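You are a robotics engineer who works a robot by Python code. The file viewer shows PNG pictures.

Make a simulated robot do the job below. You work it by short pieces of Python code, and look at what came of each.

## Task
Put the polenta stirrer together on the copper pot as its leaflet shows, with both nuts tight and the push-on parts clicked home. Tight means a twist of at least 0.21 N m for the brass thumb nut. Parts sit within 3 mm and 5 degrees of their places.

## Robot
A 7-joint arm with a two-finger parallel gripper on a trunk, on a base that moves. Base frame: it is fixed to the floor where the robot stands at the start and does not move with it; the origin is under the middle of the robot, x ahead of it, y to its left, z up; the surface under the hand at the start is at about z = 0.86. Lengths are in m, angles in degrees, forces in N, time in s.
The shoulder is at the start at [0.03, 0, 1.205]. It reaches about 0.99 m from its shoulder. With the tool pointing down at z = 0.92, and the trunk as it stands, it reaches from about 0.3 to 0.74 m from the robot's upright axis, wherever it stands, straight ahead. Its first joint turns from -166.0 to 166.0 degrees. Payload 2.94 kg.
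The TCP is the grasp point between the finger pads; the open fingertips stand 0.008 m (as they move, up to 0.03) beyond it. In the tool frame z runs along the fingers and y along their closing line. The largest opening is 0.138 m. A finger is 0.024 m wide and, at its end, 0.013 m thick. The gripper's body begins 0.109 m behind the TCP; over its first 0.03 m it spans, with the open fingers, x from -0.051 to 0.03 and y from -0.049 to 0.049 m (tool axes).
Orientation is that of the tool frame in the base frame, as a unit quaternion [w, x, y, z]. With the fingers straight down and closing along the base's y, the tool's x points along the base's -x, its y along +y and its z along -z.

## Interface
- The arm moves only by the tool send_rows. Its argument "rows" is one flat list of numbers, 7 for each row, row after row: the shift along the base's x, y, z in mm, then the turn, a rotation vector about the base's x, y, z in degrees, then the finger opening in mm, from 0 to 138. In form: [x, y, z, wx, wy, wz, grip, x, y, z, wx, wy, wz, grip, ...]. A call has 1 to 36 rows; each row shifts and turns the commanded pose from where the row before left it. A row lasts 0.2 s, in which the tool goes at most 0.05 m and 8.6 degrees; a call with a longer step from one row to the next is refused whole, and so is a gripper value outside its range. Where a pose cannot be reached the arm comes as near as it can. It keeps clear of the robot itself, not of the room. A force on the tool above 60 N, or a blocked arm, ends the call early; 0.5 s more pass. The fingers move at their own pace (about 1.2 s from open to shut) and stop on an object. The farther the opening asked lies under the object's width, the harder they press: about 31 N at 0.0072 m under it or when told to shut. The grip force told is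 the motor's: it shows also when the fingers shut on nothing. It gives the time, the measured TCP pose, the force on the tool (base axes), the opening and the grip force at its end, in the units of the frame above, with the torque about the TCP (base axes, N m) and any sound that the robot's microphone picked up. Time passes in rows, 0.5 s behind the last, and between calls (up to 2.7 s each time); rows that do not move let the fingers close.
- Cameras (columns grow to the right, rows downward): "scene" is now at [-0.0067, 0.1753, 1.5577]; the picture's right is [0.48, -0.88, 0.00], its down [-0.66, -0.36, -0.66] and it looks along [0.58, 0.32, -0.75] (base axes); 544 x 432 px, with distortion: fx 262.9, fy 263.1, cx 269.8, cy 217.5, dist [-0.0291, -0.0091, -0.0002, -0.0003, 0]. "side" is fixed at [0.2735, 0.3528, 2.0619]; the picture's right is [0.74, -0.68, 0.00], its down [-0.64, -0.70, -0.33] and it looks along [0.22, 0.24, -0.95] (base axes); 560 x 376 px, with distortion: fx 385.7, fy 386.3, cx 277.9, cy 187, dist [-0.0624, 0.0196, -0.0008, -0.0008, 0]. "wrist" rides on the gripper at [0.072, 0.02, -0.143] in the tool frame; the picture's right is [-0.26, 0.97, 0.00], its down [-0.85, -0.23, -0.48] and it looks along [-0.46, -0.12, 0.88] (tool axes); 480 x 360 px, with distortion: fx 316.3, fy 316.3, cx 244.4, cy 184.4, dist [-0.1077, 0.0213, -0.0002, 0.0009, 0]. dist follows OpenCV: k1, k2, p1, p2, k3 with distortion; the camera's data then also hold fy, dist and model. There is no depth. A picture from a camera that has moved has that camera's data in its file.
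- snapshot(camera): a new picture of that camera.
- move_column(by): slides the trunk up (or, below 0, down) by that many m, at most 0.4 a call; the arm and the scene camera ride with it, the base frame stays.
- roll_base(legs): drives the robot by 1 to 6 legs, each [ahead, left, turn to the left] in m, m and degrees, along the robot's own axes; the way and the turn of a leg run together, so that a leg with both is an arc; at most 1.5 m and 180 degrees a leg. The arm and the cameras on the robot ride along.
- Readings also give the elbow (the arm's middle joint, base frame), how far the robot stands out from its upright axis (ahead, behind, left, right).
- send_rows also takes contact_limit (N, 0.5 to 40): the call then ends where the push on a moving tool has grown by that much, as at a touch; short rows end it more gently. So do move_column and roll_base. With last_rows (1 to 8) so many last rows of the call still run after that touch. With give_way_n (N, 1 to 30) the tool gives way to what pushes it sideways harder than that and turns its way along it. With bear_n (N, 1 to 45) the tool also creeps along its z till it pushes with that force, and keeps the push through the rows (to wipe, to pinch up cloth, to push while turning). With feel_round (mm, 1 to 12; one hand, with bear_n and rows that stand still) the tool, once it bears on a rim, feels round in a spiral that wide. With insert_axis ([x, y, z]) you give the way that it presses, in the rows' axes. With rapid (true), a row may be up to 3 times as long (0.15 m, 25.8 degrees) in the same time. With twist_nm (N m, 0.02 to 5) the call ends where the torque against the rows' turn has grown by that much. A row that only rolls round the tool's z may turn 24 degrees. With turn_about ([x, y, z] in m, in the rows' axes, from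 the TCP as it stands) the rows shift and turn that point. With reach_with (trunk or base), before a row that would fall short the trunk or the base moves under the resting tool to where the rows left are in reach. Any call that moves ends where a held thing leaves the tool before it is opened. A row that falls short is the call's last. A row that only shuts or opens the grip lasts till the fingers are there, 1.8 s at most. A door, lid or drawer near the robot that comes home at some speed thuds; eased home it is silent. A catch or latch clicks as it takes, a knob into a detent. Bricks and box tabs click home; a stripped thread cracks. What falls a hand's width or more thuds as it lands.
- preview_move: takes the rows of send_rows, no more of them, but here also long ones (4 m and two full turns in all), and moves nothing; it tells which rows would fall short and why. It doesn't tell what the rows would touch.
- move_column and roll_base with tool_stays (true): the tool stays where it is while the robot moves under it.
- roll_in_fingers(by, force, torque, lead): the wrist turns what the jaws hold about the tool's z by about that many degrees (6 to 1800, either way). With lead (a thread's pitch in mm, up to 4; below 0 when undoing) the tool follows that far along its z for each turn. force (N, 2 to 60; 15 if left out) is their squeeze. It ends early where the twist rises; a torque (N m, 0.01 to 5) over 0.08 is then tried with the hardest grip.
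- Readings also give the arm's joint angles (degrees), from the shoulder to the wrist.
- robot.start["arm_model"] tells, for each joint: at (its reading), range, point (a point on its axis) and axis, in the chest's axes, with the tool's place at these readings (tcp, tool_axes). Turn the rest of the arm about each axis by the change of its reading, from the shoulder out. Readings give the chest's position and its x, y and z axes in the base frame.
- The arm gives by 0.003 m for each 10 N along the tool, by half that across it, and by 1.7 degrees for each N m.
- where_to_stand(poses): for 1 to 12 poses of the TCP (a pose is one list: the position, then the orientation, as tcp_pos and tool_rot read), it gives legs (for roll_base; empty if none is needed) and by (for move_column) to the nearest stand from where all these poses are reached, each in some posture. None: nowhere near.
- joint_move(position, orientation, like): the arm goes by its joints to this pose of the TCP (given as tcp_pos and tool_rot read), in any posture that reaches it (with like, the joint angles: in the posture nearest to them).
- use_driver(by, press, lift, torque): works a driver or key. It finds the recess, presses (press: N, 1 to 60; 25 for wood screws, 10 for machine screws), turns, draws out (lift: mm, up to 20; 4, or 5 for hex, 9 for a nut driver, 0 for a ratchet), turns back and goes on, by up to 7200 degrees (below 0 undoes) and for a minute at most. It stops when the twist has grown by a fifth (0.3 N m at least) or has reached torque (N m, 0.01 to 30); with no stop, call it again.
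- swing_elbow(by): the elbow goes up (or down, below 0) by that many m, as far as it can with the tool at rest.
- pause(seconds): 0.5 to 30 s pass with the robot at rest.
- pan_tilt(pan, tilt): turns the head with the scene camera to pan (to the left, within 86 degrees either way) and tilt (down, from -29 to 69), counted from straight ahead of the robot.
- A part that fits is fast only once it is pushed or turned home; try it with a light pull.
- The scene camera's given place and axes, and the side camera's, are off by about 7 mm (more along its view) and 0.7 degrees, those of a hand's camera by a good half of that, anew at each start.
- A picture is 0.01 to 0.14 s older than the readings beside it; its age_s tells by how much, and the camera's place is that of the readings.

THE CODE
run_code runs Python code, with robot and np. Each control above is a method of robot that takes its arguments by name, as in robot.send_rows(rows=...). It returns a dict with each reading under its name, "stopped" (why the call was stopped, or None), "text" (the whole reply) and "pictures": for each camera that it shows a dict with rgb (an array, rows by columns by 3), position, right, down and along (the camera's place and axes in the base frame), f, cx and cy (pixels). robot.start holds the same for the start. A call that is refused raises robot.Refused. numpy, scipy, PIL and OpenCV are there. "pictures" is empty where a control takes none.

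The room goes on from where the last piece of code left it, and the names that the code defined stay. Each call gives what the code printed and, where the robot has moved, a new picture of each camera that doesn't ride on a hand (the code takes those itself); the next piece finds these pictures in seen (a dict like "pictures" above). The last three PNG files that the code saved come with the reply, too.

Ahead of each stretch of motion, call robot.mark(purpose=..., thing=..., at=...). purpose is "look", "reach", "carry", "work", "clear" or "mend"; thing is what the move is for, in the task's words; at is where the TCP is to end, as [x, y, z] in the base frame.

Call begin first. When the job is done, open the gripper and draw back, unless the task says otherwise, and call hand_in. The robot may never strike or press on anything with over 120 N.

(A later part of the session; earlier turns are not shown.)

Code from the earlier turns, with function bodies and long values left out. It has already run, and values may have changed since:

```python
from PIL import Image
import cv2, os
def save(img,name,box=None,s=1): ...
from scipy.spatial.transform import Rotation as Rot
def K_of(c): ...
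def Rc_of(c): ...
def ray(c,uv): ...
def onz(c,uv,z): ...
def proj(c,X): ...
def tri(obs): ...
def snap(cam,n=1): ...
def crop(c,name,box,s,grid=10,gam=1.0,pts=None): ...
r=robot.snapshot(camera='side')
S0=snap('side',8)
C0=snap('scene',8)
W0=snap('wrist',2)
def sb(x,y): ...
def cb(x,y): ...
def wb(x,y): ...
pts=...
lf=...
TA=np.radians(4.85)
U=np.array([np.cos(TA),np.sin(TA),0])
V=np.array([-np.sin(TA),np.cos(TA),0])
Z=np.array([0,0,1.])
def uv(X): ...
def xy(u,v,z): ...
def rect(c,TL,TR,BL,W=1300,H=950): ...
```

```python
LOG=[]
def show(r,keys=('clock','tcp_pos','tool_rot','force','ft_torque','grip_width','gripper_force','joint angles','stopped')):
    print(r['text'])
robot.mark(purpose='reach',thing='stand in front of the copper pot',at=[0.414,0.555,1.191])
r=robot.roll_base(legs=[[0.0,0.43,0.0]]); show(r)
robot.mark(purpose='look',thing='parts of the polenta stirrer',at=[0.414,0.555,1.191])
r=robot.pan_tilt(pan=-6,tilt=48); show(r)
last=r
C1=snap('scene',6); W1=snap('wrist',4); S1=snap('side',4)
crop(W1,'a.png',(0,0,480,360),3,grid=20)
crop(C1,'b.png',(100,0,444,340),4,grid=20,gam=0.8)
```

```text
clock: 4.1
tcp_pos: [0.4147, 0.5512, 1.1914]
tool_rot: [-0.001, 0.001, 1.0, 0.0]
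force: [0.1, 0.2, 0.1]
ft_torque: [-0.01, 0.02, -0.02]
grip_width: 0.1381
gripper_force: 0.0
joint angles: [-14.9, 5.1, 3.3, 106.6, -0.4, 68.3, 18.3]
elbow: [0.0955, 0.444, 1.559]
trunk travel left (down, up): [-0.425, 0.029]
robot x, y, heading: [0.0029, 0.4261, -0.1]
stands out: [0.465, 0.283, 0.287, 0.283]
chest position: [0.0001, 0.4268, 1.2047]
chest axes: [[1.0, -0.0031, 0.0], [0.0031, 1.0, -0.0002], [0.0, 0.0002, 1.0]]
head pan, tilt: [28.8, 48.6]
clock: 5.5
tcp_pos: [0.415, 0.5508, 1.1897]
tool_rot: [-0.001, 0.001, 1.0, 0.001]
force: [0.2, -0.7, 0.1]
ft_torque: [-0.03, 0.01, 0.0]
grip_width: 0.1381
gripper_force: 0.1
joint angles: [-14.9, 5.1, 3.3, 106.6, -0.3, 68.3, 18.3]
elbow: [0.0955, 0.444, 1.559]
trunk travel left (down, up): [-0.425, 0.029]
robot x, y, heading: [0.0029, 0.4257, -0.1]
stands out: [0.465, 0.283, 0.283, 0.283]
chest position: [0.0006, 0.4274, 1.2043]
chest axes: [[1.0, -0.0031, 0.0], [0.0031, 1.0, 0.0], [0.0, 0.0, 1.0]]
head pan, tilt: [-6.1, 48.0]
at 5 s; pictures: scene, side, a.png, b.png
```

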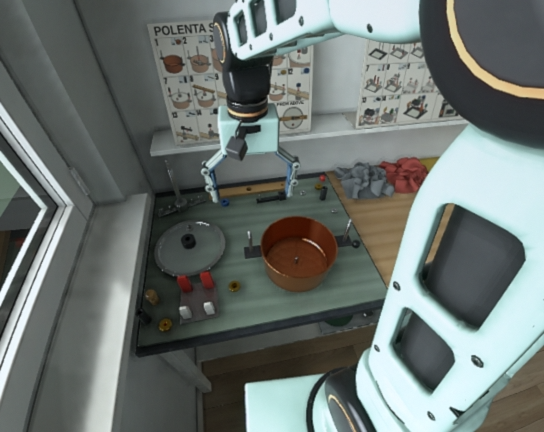

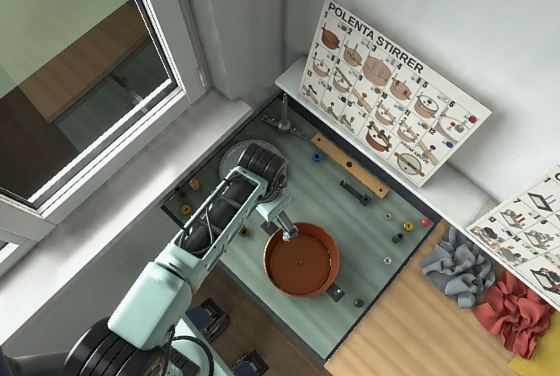

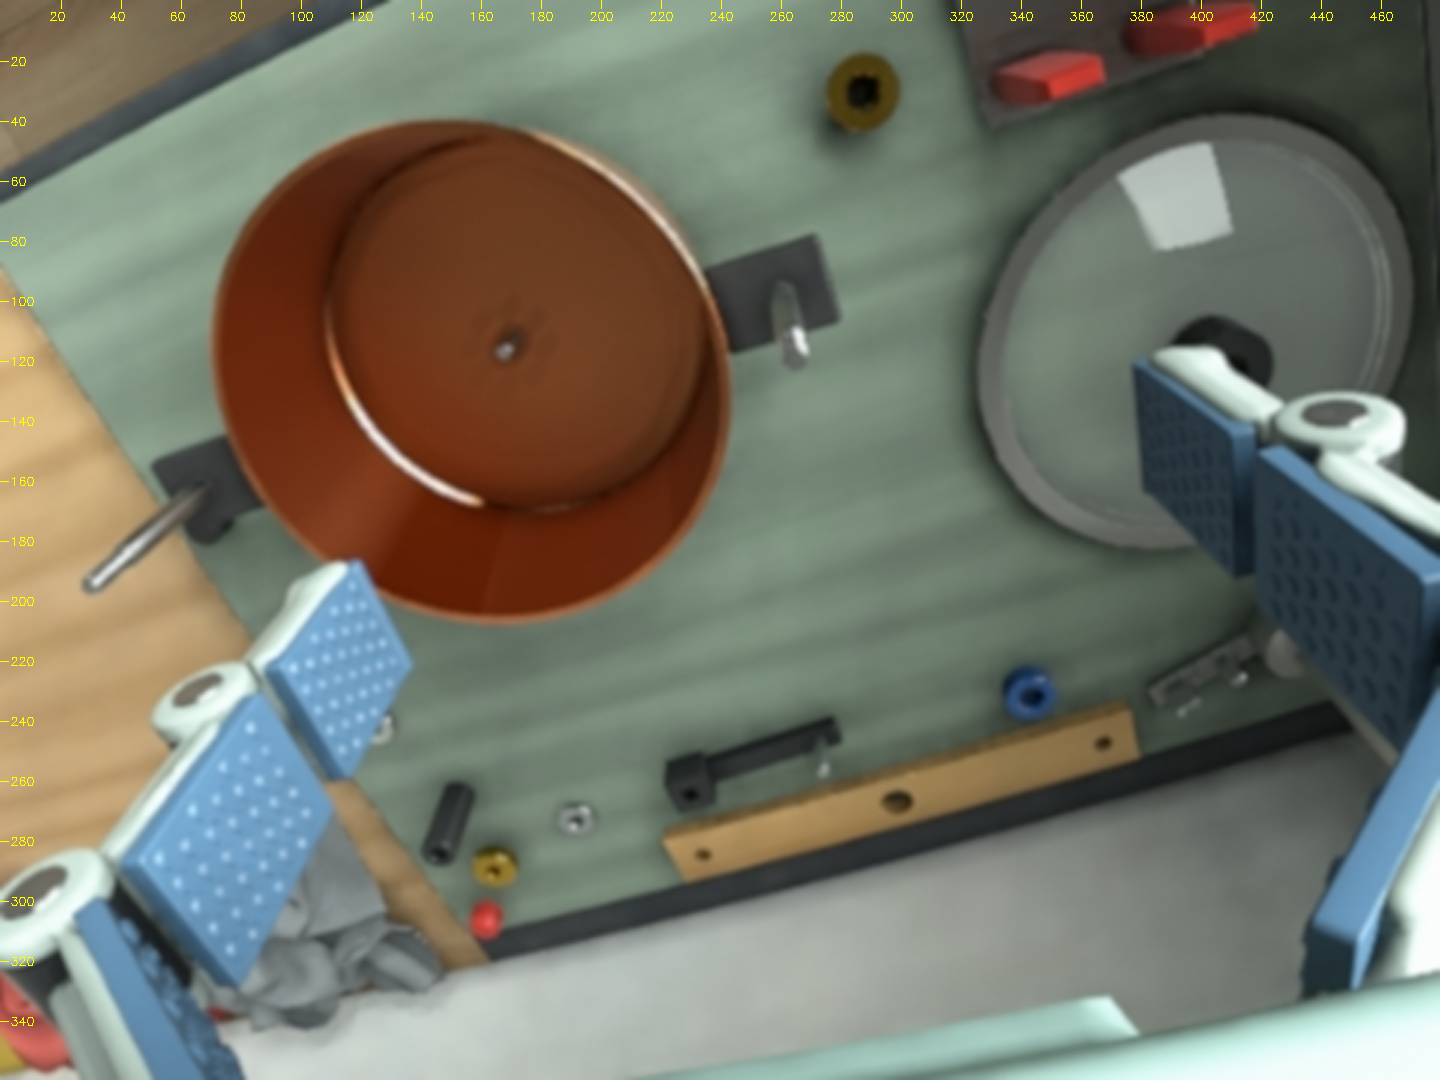

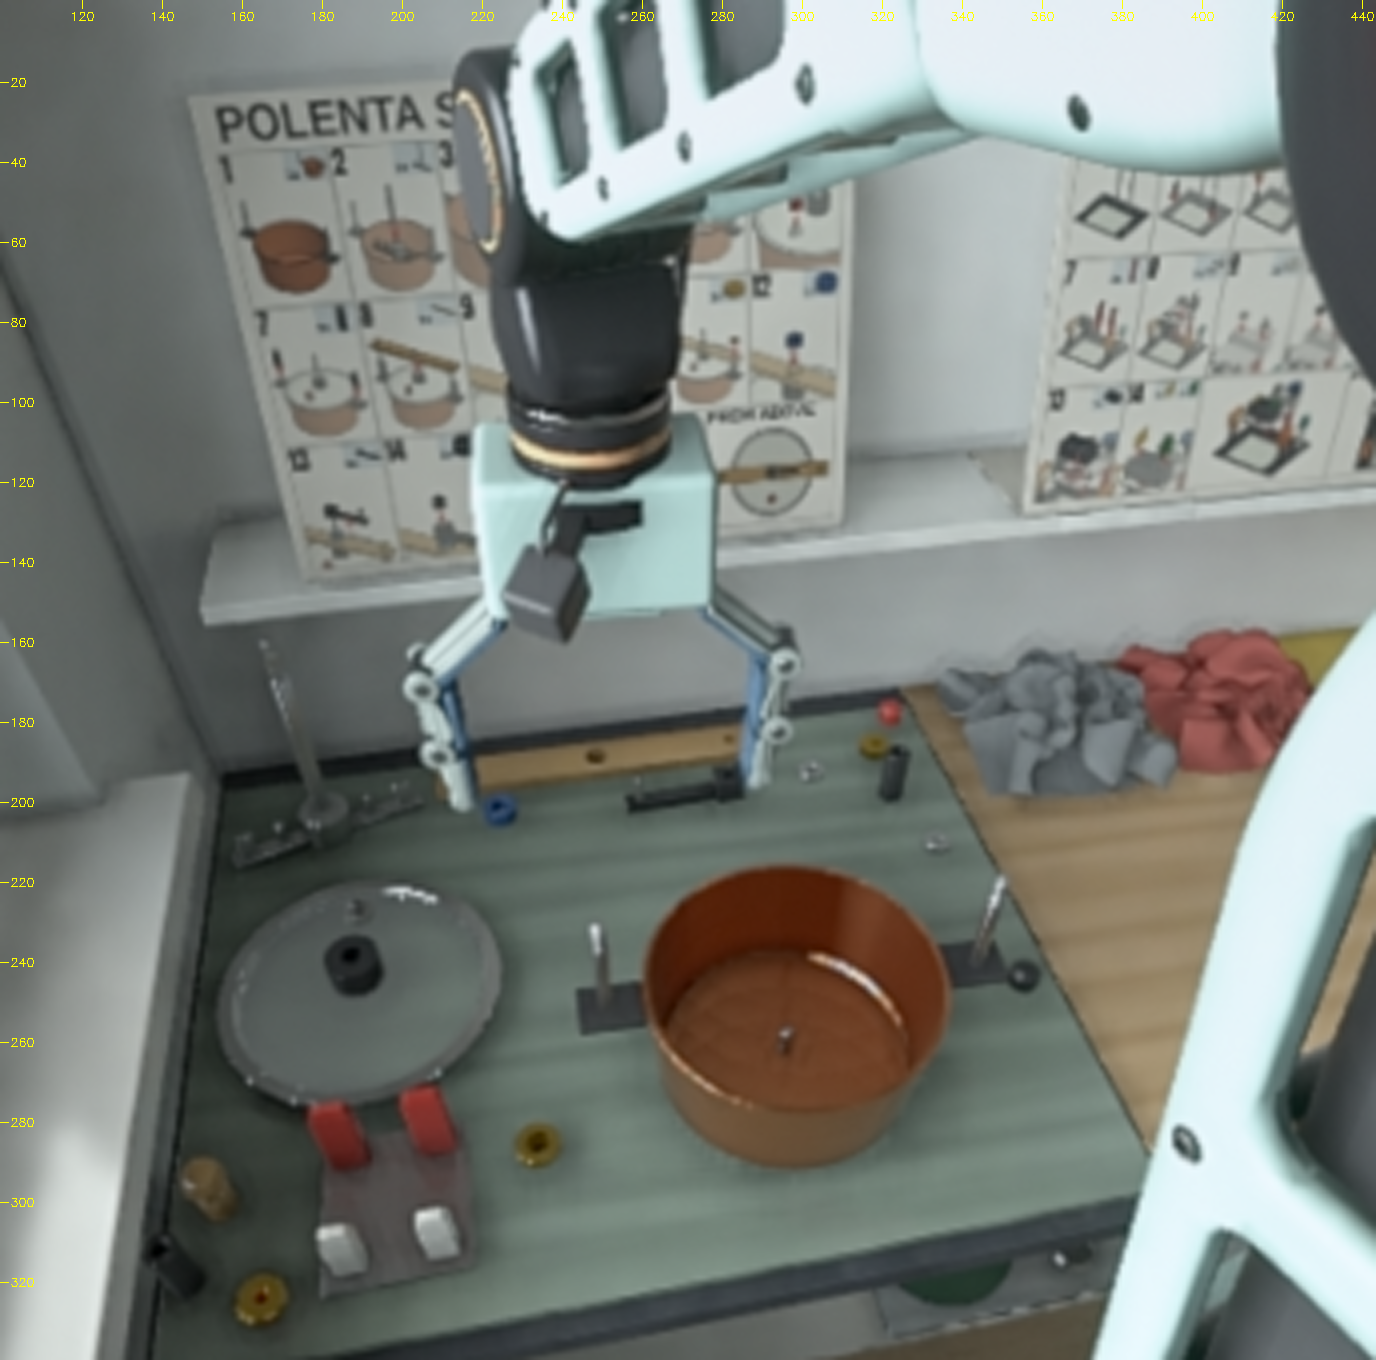

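```python
crop(C1,'a.png',(140,145,240,245),12,gam=0.7)
crop(C1,'b.png',(130,255,250,345),11,gam=0.7)
crop(S0,'c.png',(250,80,330,165),13,gam=0.7)
```

```text
at 5 s; pictures: a.png, b.png, c.png
```

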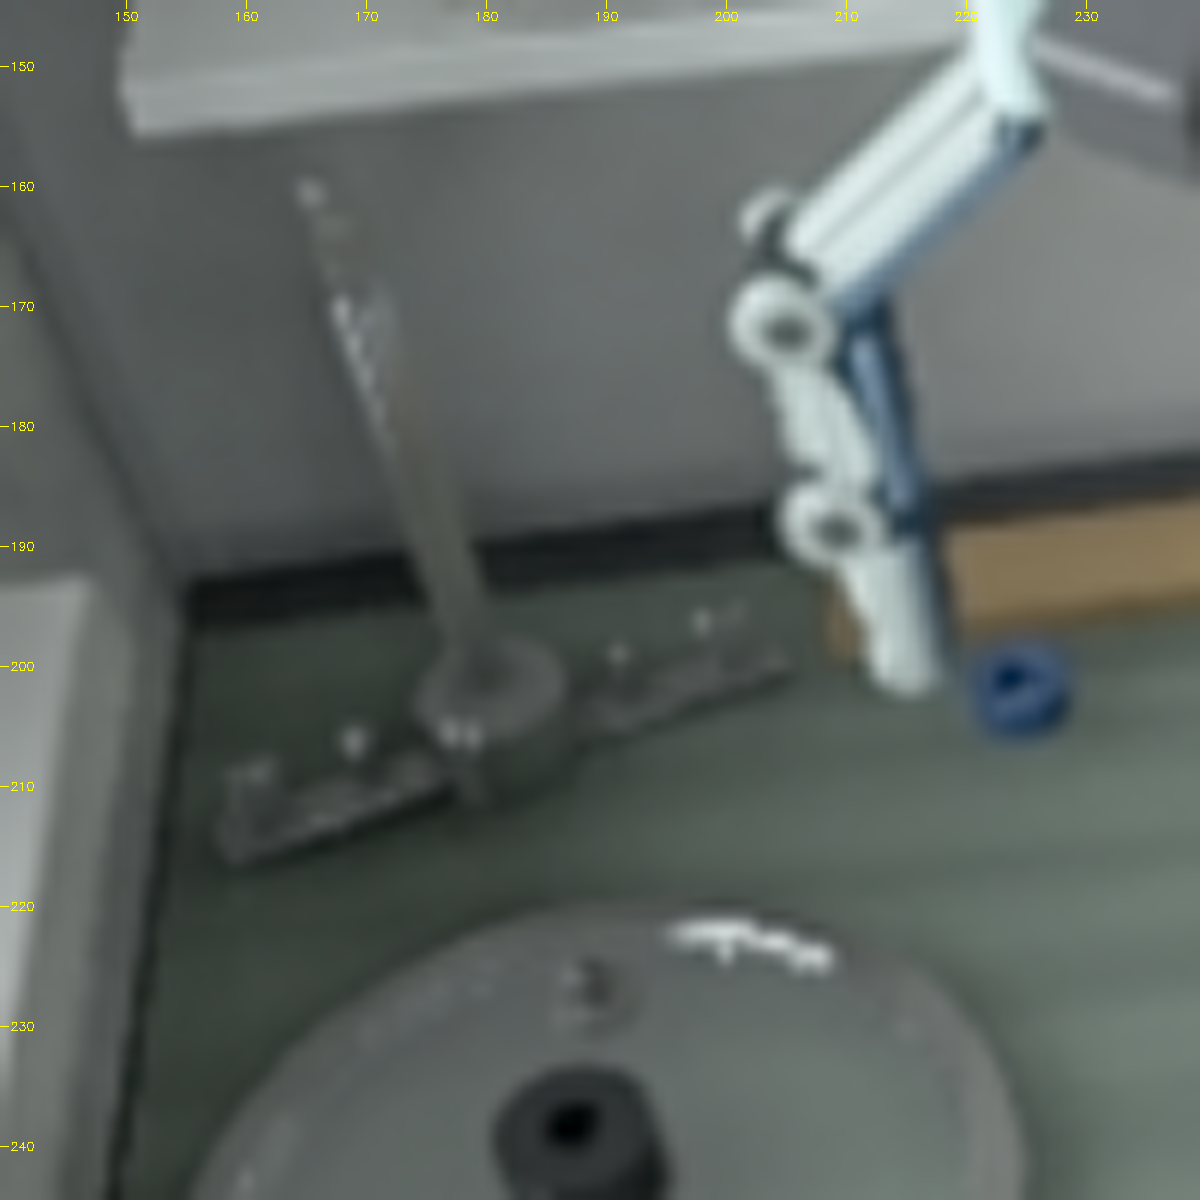

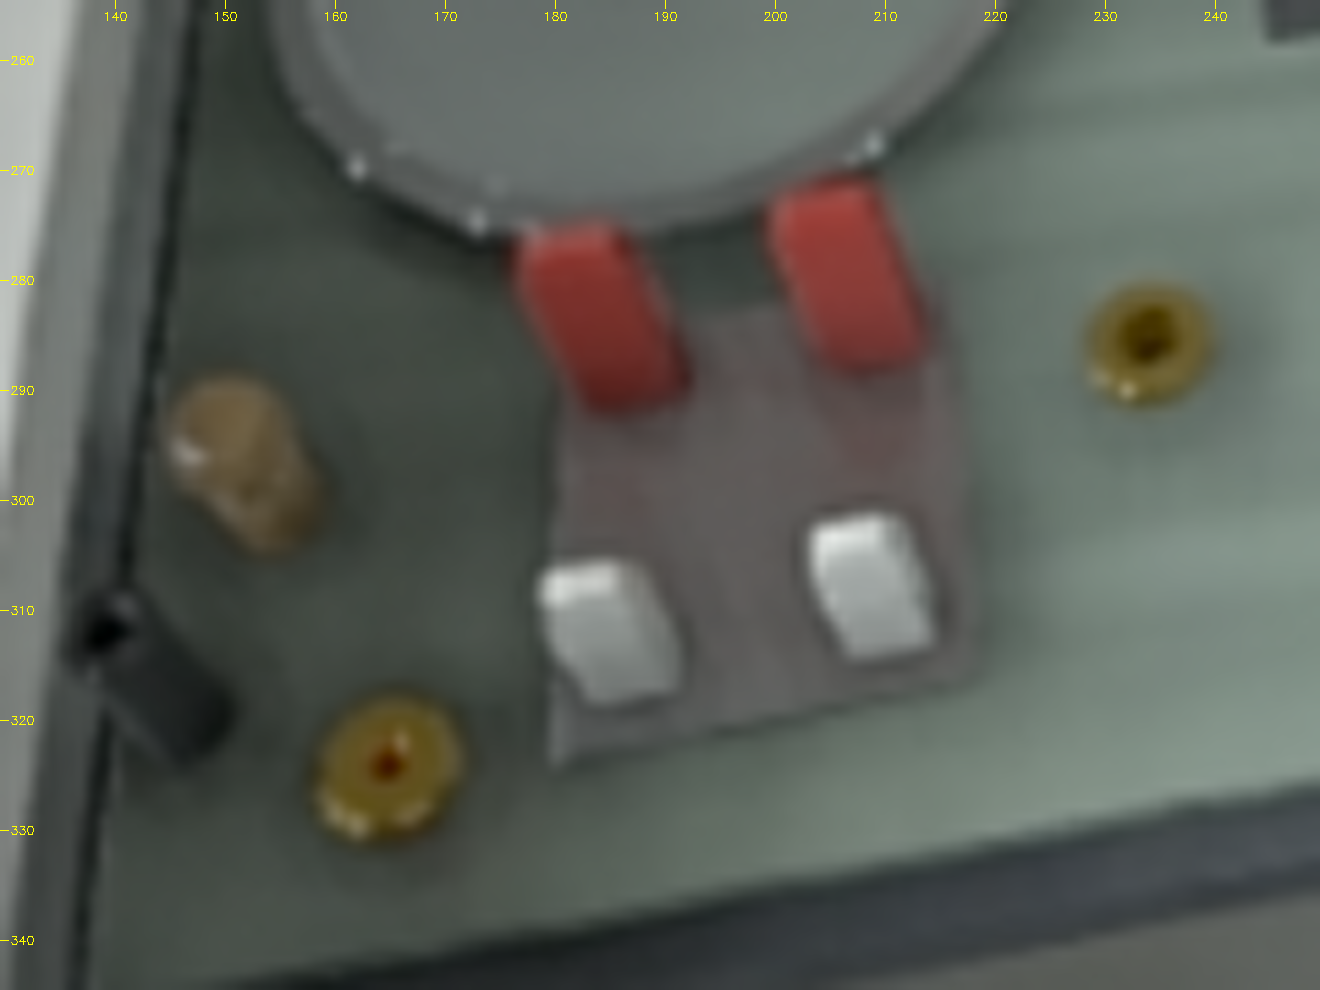

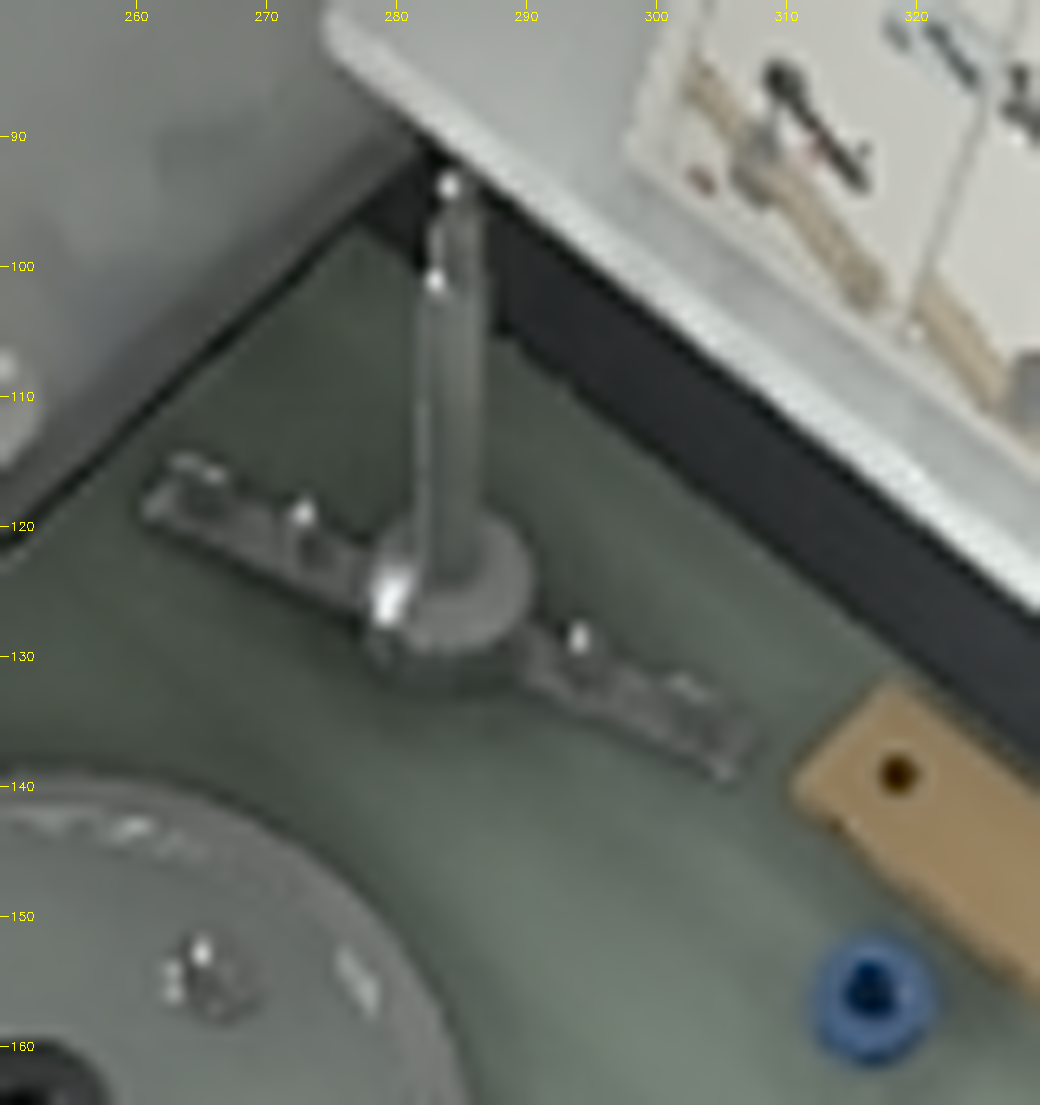

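```python
PIC={'S0':S0,'C0':C0,'W0':W0,'C1':C1,'W1':W1}
for k in PIC: PIC[k]['cam']={'S':'side','C':'scene','W':'wrist'}[k[0]]
def blob(c,p,r,mode='dark',it=4):
    img=c['rgb'].astype(float); s=8
    p=np.array(p,float)
    for _ in range(it):
        g=np.arange(-r*s,r*s+1)/s
        gx,gy=np.meshgrid(g,g)
        pa=cv2.remap(img.astype(np.float32),(gx+p[0]).astype(np.float32),(gy+p[1]).astype(np.float32),cv2.INTER_CUBIC)
        m=gx**2+gy**2<=r*r
        if mode=='dark': v=-pa.mean(2)
        elif mode=='bright': v=pa.mean(2)
        elif mode=='red': v=(pa[...,0]-pa[...,1])/(pa.mean(2)+20)
        elif mode=='yellow': v=(pa[...,0]-pa[...,2])/(pa.mean(2)+20)
        elif mode=='blue': v=(pa[...,2]-pa[...,0])/(pa.mean(2)+20)
        ring=m&(gx**2+gy**2>=(r*0.85)**2)
        lo=np.median(v[ring]); hi=np.percentile(v[m],98)
        w=np.clip((v-lo)/(hi-lo+1e-9)-0.4,0,0.3)*m
        p=p+np.array([(w*gx).sum(),(w*gy).sum()])/w.sum()
    return p
def sheet(items,name,r=10,s=10,cols=6,gam=0.75):
    cells=[]
    for lab,c,p in items:
        g=(np.arange(2*r*s)-r*s+.5)/s; gx,gy=np.meshgrid(g,g)
        pa=cv2.remap(c['rgb'].astype(np.float32),(gx+p[0]).astype(np.float32),(gy+p[1]).astype(np.float32),cv2.INTER_CUBIC)
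        pa=np.ascontiguousarray((255*(np.clip(pa,0,255)/255)**gam).astype(np.uint8))
        m=r*s
        for a,b in [((m-12,m),(m-4,m)),((m+4,m),(m+12,m)),((m,m-12),(m,m-4)),((m,m+4),(m,m+12))]: cv2.line(pa,a,b,(0,255,0),1)
        cv2.putText(pa,lab,(2,12),0,0.42,(255,255,0),1); cv2.putText(pa,'%.1f,%.1f'%tuple(p),(2,2*m-4),0,0.42,(255,255,0),1)
        pa[0]=0;pa[:,0]=0; cells.append(pa)
    while len(cells)%cols: cells.append(np.zeros_like(cells[0]))
    Image.fromarray(np.vstack([np.hstack(cells[i:i+cols]) for i in range(0,len(cells),cols)])).save(name)
def w1(x,y): return (x/3-.5,y/3-.5)
def c1(x,y): return (100+x/4-.5,y/4-.5)
OBS={}
def add(pt,pic,p,sig=0.4): OBS[(pt,pic)]=(np.array(p,float),sig)
auto={
'hR':('dark',{'S0':(sb(923,440),3),'C0':(cb(988,389),2.5),'W1':(w1(703,855),4),'C1':(c1(729,739),2.2)}),
'hC':('dark',{'S0':(sb(797,337),4.5),'C0':(cb(833,346),3.2),'W1':(w1(897,801),7),'C1':(c1(596,756),3.5)}),
'hL':('dark',{'S0':(sb(676,238),3),'C0':(cb(688,306),2.5),'W1':(w1(1103,743),4.5)}),
'red':('red',{'S0':(sb(1100,568),6.5),'C0':(cb(1203,440),5),'W0':(wb(732,532),9),'W1':(w1(486,919),9),'C1':(c1(890,712),5)}),
'blue':('blue',{'S0':(sb(668,307),7),'C0':(cb(700,355),6),'W1':(w1(1029,692),12),'C1':(c1(500,809),6)}),
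'bush':('yellow',{'S0':(sb(375,606),8),'C0':(cb(466,653),8),'W1':(w1(863,92),17),'C1':(c1(538,1145),8)}),
'nutL':('yellow',{'S0':(sb(144,517),8),'C0':(cb(171,647),8),'C1':(c1(261,1299),9)}),
'nutR':('yellow',{'S0':(sb(1034,583),7.5),'W0':(wb(759,490),11),'W1':(w1(495,867),10),'C1':(c1(875,746),5)}),
'black':('dark',{'S0':(sb(834,892),7),'C0':(cb(1089,775),7),'W0':(wb(656,205),13)}),
'knob':('dark',{'S0':(sb(407,343),3.3),'C0':(cb(444,406),3),'C1':((187,238.3),3.5)}),
}
items=[]
for pt,(mode,d) in auto.items():
    for pic,(p,r_) in d.items():
        q=blob(PIC[pic],p,r_,mode); add(pt,pic,q,0.3 if pt[0]=='h' else 0.5); items.append((pt+' '+pic,PIC[pic],q))
sheet(items,'a.png',r=12,s=8,cols=7)
man={
'pin':{'S0':sb(602,727),'C0':cb(761,678),'W0':wb(950,73),'W1':w1(505,351),'C1':c1(786,1032)},
'postR':{'S0':sb(755,845),'C0':cb(987,595),'W0':wb(882,171),'W1':w1(91,585),'C1':c1(1001,881)},
'postL':{'S0':sb(470,557),'C0':cb(553,443),'W1':w1(795,357),'C1':c1(596,928)},
'earLf':{'S0':sb(441,586),'C0':cb(533,558),'W1':w1(818,233),'C1':c1(580,1035)},
'earLb':{'S0':sb(476,550),'W1':w1(841,319),'C1':c1(577,988)},
'earRf':{'S0':sb(746,889),'C0':cb(993,735),'W0':wb(761,120),'W1':w1(150,462)},
'earRb':{'S0':sb(780,853),'C0':cb(1014,689),'W0':wb(769,181)},
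'wash1':{'S0':sb(949,722),'C0':cb(1127,600),'W0':wb(713,377),'C1':c1(935,844)},
'wash2':{'S0':sb(949,545),'C0':cb(1052,461),'W0':wb(824,449),'W1':w1(576,818),'C1':c1(811,772)},
'spR':{'S0':sb(1001,624),'C0':cb(1135,470),'W0':wb(771,467),'W1':w1(439,853),'C1':c1(898,751)},
}
items=[]
for pt,d in man.items():
    for pic,p in d.items(): items.append((pt+' '+pic,PIC[pic],p))
sheet(items,'b.png',r=10,s=10,cols=7)
```

```text
at 5 s; pictures: a.png, b.png
```

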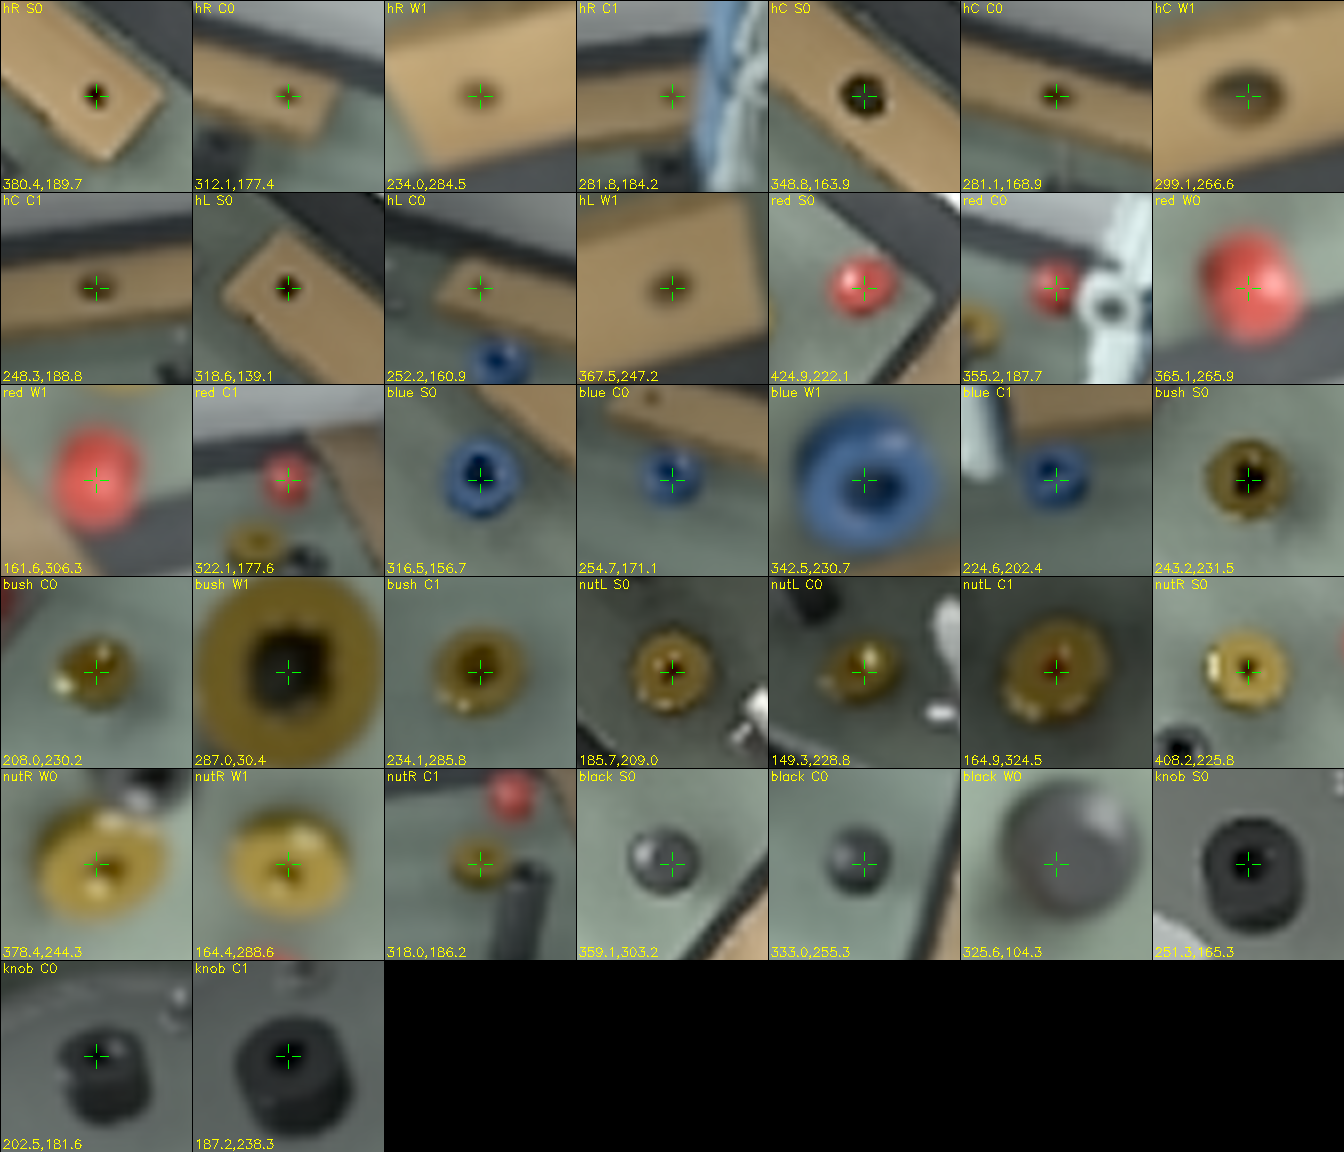

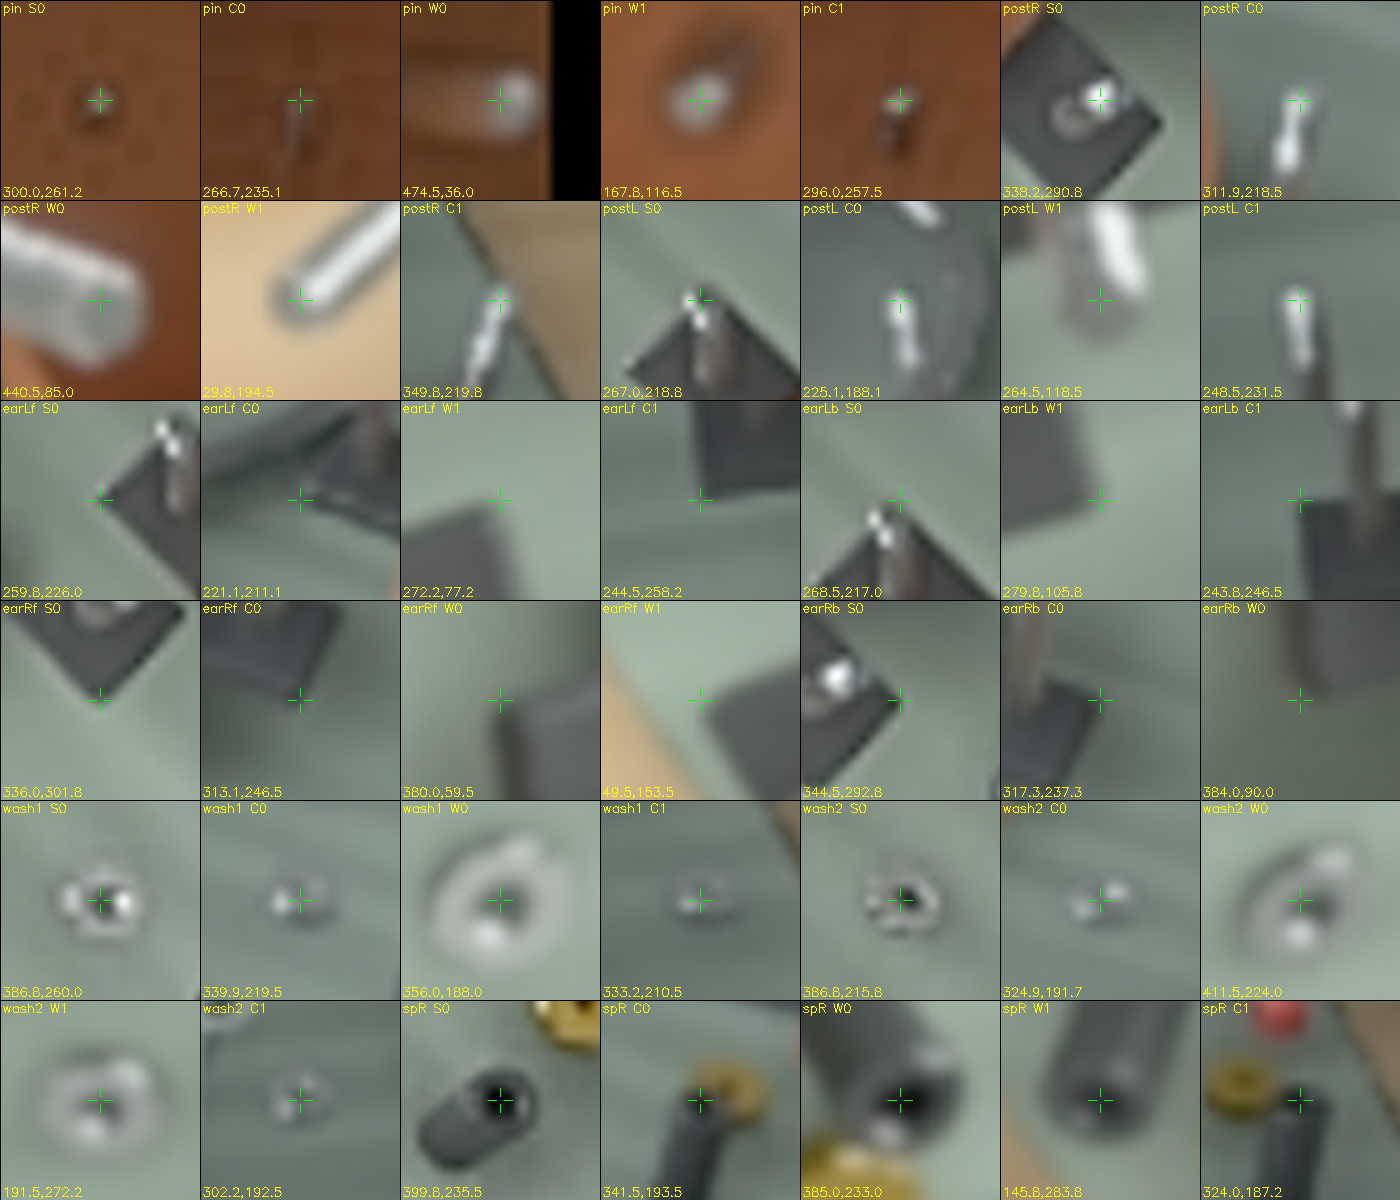

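```python
corr={('pin','W0'):(0.4,0.5),('pin','W1'):(-0.1,0.3),('postR','W0'):(0.3,1.3),('postR','W1'):(0.1,0),('postL','W1'):(0,0.4),('postL','S0'):(-0.2,0.2),('postR','S0'):(0.6,0),('postR','C0'):(0,-0.3),('postL','C0'):(0.3,-0.3),('postL','C1'):(0.1,-0.2),('postR','C1'):(0.2,-0.3),('pin','S0'):(0,0.2),('pin','C1'):(0,0.3),
('earLf','W1'):(-0.3,0.3),('earLb','W1'):(0,0.6),('earRf','W0'):(1.0,0.3),('earRb','W0'):(0.8,0),('earRf','W1'):(0,0.2),('earLf','C1'):(0.3,-0.5),('earLf','C0'):(0.2,-0.9),('earRf','C0'):(0,-0.9),('earRf','S0'):(0,0.3),('earLb','S0'):(0,0.2),('earLb','C1'):(-0.2,0.2),('earRb','C0'):(0,0),
('wash1','S0'):(0.3,0.3),('wash1','W0'):(0.2,0.3),('wash1','C0'):(0.3,0.2),('wash1','C1'):(0.6,0),('wash2','S0'):(0.4,0.1),('wash2','W0'):(0.3,0.3),('wash2','W1'):(0.2,0.1),('spR','S0'):(0.2,0.2),('spR','W0'):(0.7,0.2),('spR','W1'):(0,0.5),('spR','C1'):(0,0.3)}
for pt,d in man.items():
    for pic,p in d.items(): add(pt,pic,np.array(p)+corr.get((pt,pic),(0,0)),0.6)
add('black','S0',(358.1,302.8),0.5);add('black','C0',(332.6,254.8),0.5);add('black','W0',(327.3,102.3),0.7)
add('nutR','W1',(164.4,288.4),0.6);add('nutR','W0',(379.0,244.0),0.6)
crop(W1,'a.png',(20,175,150,340),8,gam=0.9)
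crop(W1,'b.png',(365,105,480,260),8,gam=0.6)
```

```text
at 5 s; pictures: a.png, b.png
```

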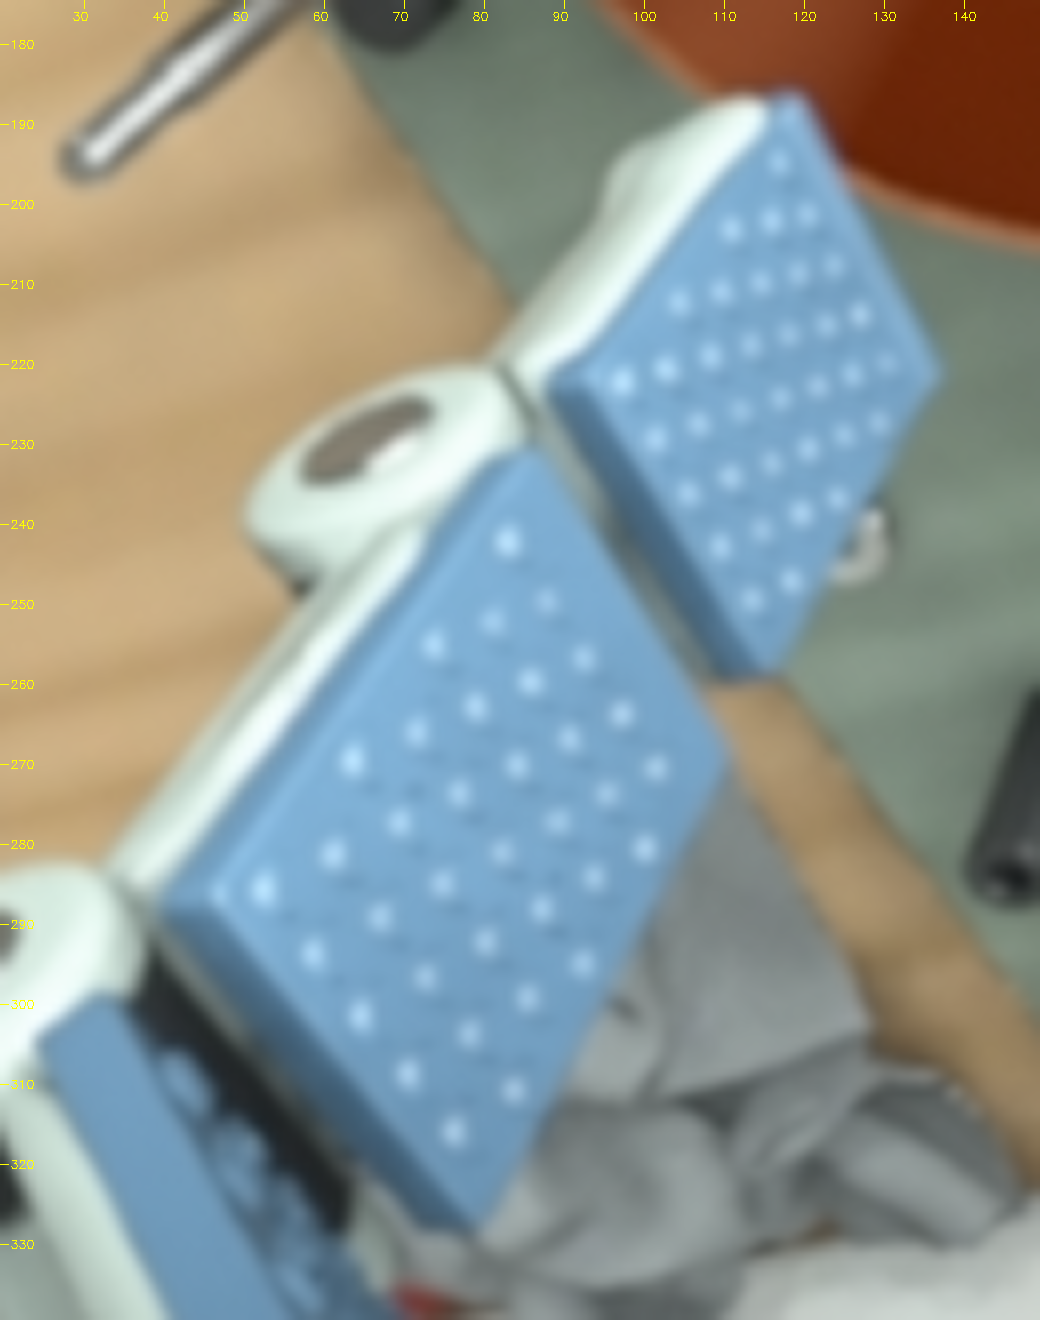

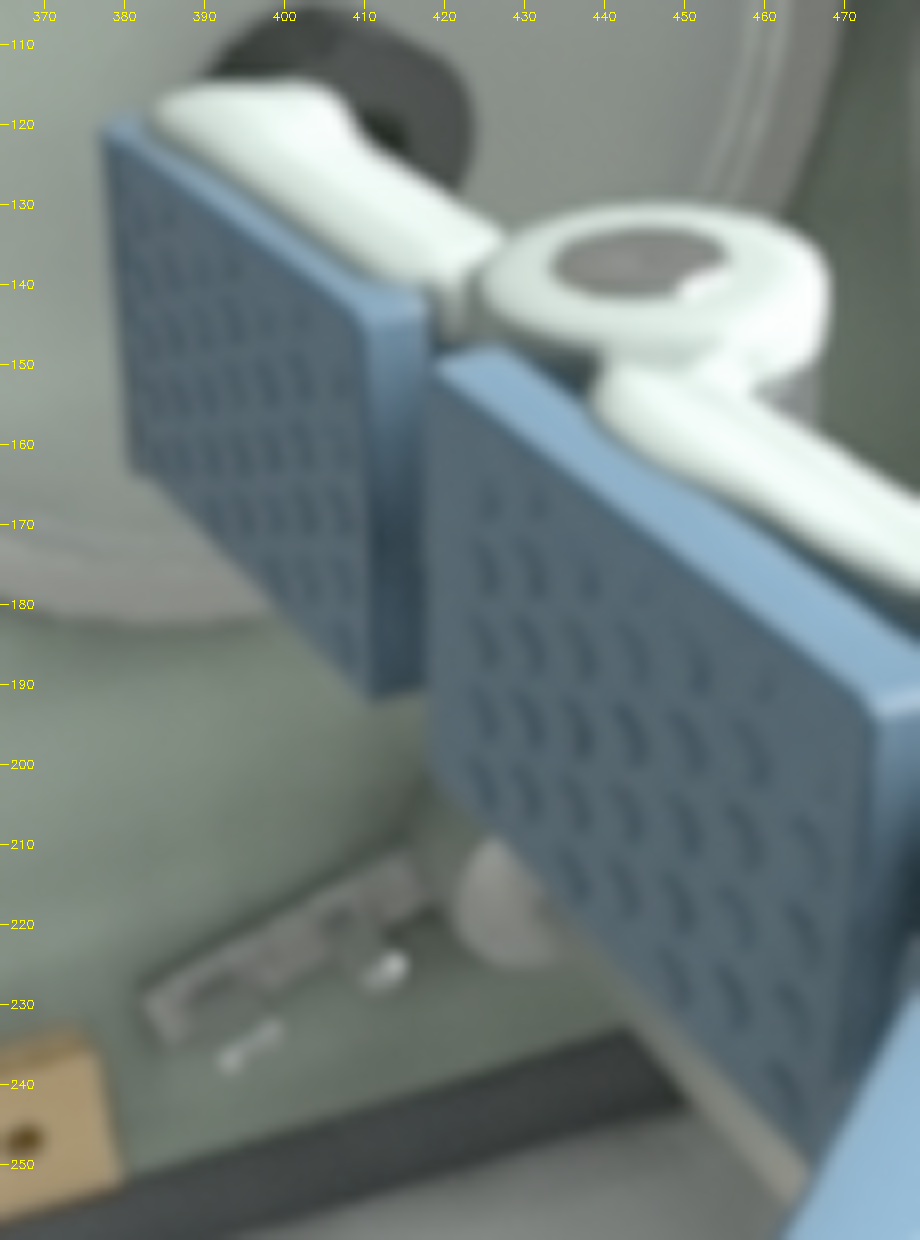

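```python
from scipy.optimize import least_squares
def q2R(q): return Rot.from_quat([q[1],q[2],q[3],q[0]]).as_matrix()
def R2q(R): q=Rot.from_matrix(R).as_quat(); return [q[3],q[0],q[1],q[2]]
Rt0=q2R(robot.start['tool_rot']); 
print(robot.start['tcp_pos'],robot.start['tool_rot'])
for c,rr in ((W0,robot.start),(W1,last)):
    Rt=q2R(rr['tool_rot']); print(Rt.T@(c['position']-np.array(rr['tcp_pos'])), np.round(Rt.T@Rc_of(c),4).T)
CAM_P=np.array([0.072,0.02,-0.143])
CAM_R=Rt0.T@Rc_of(W0)
```

```text
[0.4141, 0.1244, 1.191] [0.0, 0.0, 1.0, -0.001]
[ 0.072       0.02091416 -0.14294211] [[-2.616e-01  9.652e-01  1.000e-04]
 [-8.487e-01 -2.300e-01 -4.763e-01]
 [-4.597e-01 -1.247e-01  8.793e-01]]
[ 0.07123016  0.02094629 -0.14411612] [[-2.631e-01  9.648e-01  8.000e-04]
 [-8.471e-01 -2.307e-01 -4.787e-01]
 [-4.616e-01 -1.266e-01  8.780e-01]]
at 5 s; pictures: none, as the robot has not moved
```

```python
r=robot.snapshot(camera='wrist'); print({k:v for k,v in r.items() if k!='pictures'}); c=r['pictures']['wrist']; print({k:v for k,v in c.items() if k!='rgb'})
print({k:v for k,v in W1.items() if k!='rgb'})
print({k:v for k,v in seen['scene'].items() if k!='rgb'}); print({k:v for k,v in C1.items() if k!='rgb'})
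print({k:v for k,v in last.items() if k not in('pictures','text')})
print([m for m in dir(robot) if not m.startswith('_')])
```

```text
{'stopped': None, 'text': 'taken', 'taken': ''}
{'position': array([0.3441, 0.5716, 1.334 ]), 'right': array([2.651e-01, 9.643e-01, 6.000e-04]), 'down': array([ 0.8476, -0.2333,  0.4765]), 'along': array([ 0.4596, -0.1258, -0.8791]), 'f': 316.3, 'cx': 244.4, 'cy': 184.4, 'fy': 316.3, 'dist': array([-0.1077,  0.0213, -0.0002,  0.0009,  0.    ]), 'model': 'radial', 'age_s': 0.035}
{'position': array([0.3441, 0.5716, 1.334 ]), 'right': array([2.651e-01, 9.643e-01, 6.000e-04]), 'down': array([ 0.8476, -0.2333,  0.4765]), 'along': array([ 0.4596, -0.1258, -0.8791]), 'f': 316.3, 'cx': 244.4, 'cy': 184.4, 'fy': 316.3, 'dist': array([-0.1077,  0.0213, -0.0002,  0.0009,  0.    ]), 'model': 'radial', 'age_s': 0.035, 'cam': 'wrist'}
{'position': array([0.0048, 0.5533, 1.5586]), 'right': array([-0.1092, -0.994 ,  0.    ]), 'down': array([-0.7383,  0.0811, -0.6696]), 'along': array([ 0.6656, -0.0731, -0.7427]), 'f': 262.9, 'cx': 269.8, 'cy': 217.5, 'fy': 263.1, 'dist': array([-0.0291, -0.0091, -0.0002, -0.0003,  0.    ]), 'model': 'radial', 'age_s': 0.029}
{'position': array([0.0048, 0.5533, 1.5586]), 'right': array([-0.1092, -0.994 ,  0.    ]), 'down': array([-0.7383,  0.0811, -0.6696]), 'along': array([ 0.6656, -0.0731, -0.7427]), 'f': 262.9, 'cx': 269.8, 'cy': 217.5, 'fy': 263.1, 'dist': array([-0.0291, -0.0091, -0.0002, -0.0003,  0.    ]), 'model': 'radial', 'age_s': 0.029, 'cam': 'scene'}
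{'stopped': None, 'clock': 5.5, 'tcp_pos': [0.415, 0.5508, 1.1897], 'tool_rot': [-0.001, 0.001, 1.0, 0.001], 'force': [0.2, -0.7, 0.1], 'ft_torque': [-0.03, 0.01, 0.0], 'grip_width': 0.1381, 'gripper_force': 0.1, 'joint angles': [-14.9, 5.1, 3.3, 106.6, -0.3, 68.3, 18.3], 'elbow': [0.0955, 0.444, 1.559], 'trunk travel left (down, up)': [-0.425, 0.029], 'robot x, y, heading': [0.0029, 0.4257, -0.1], 'stands out': [0.465, 0.283, 0.283, 0.283], 'chest position': [0.0006, 0.4274, 1.2043], 'chest axes': [[1.0, -0.0031, 0.0], [0.0031, 1.0, 0.0], [0.0, 0.0, 1.0]], 'head pan, tilt': [-6.1, 48.0]}
['Refused', 'start']
at 5 s; pictures: none, as the robot has not moved
```

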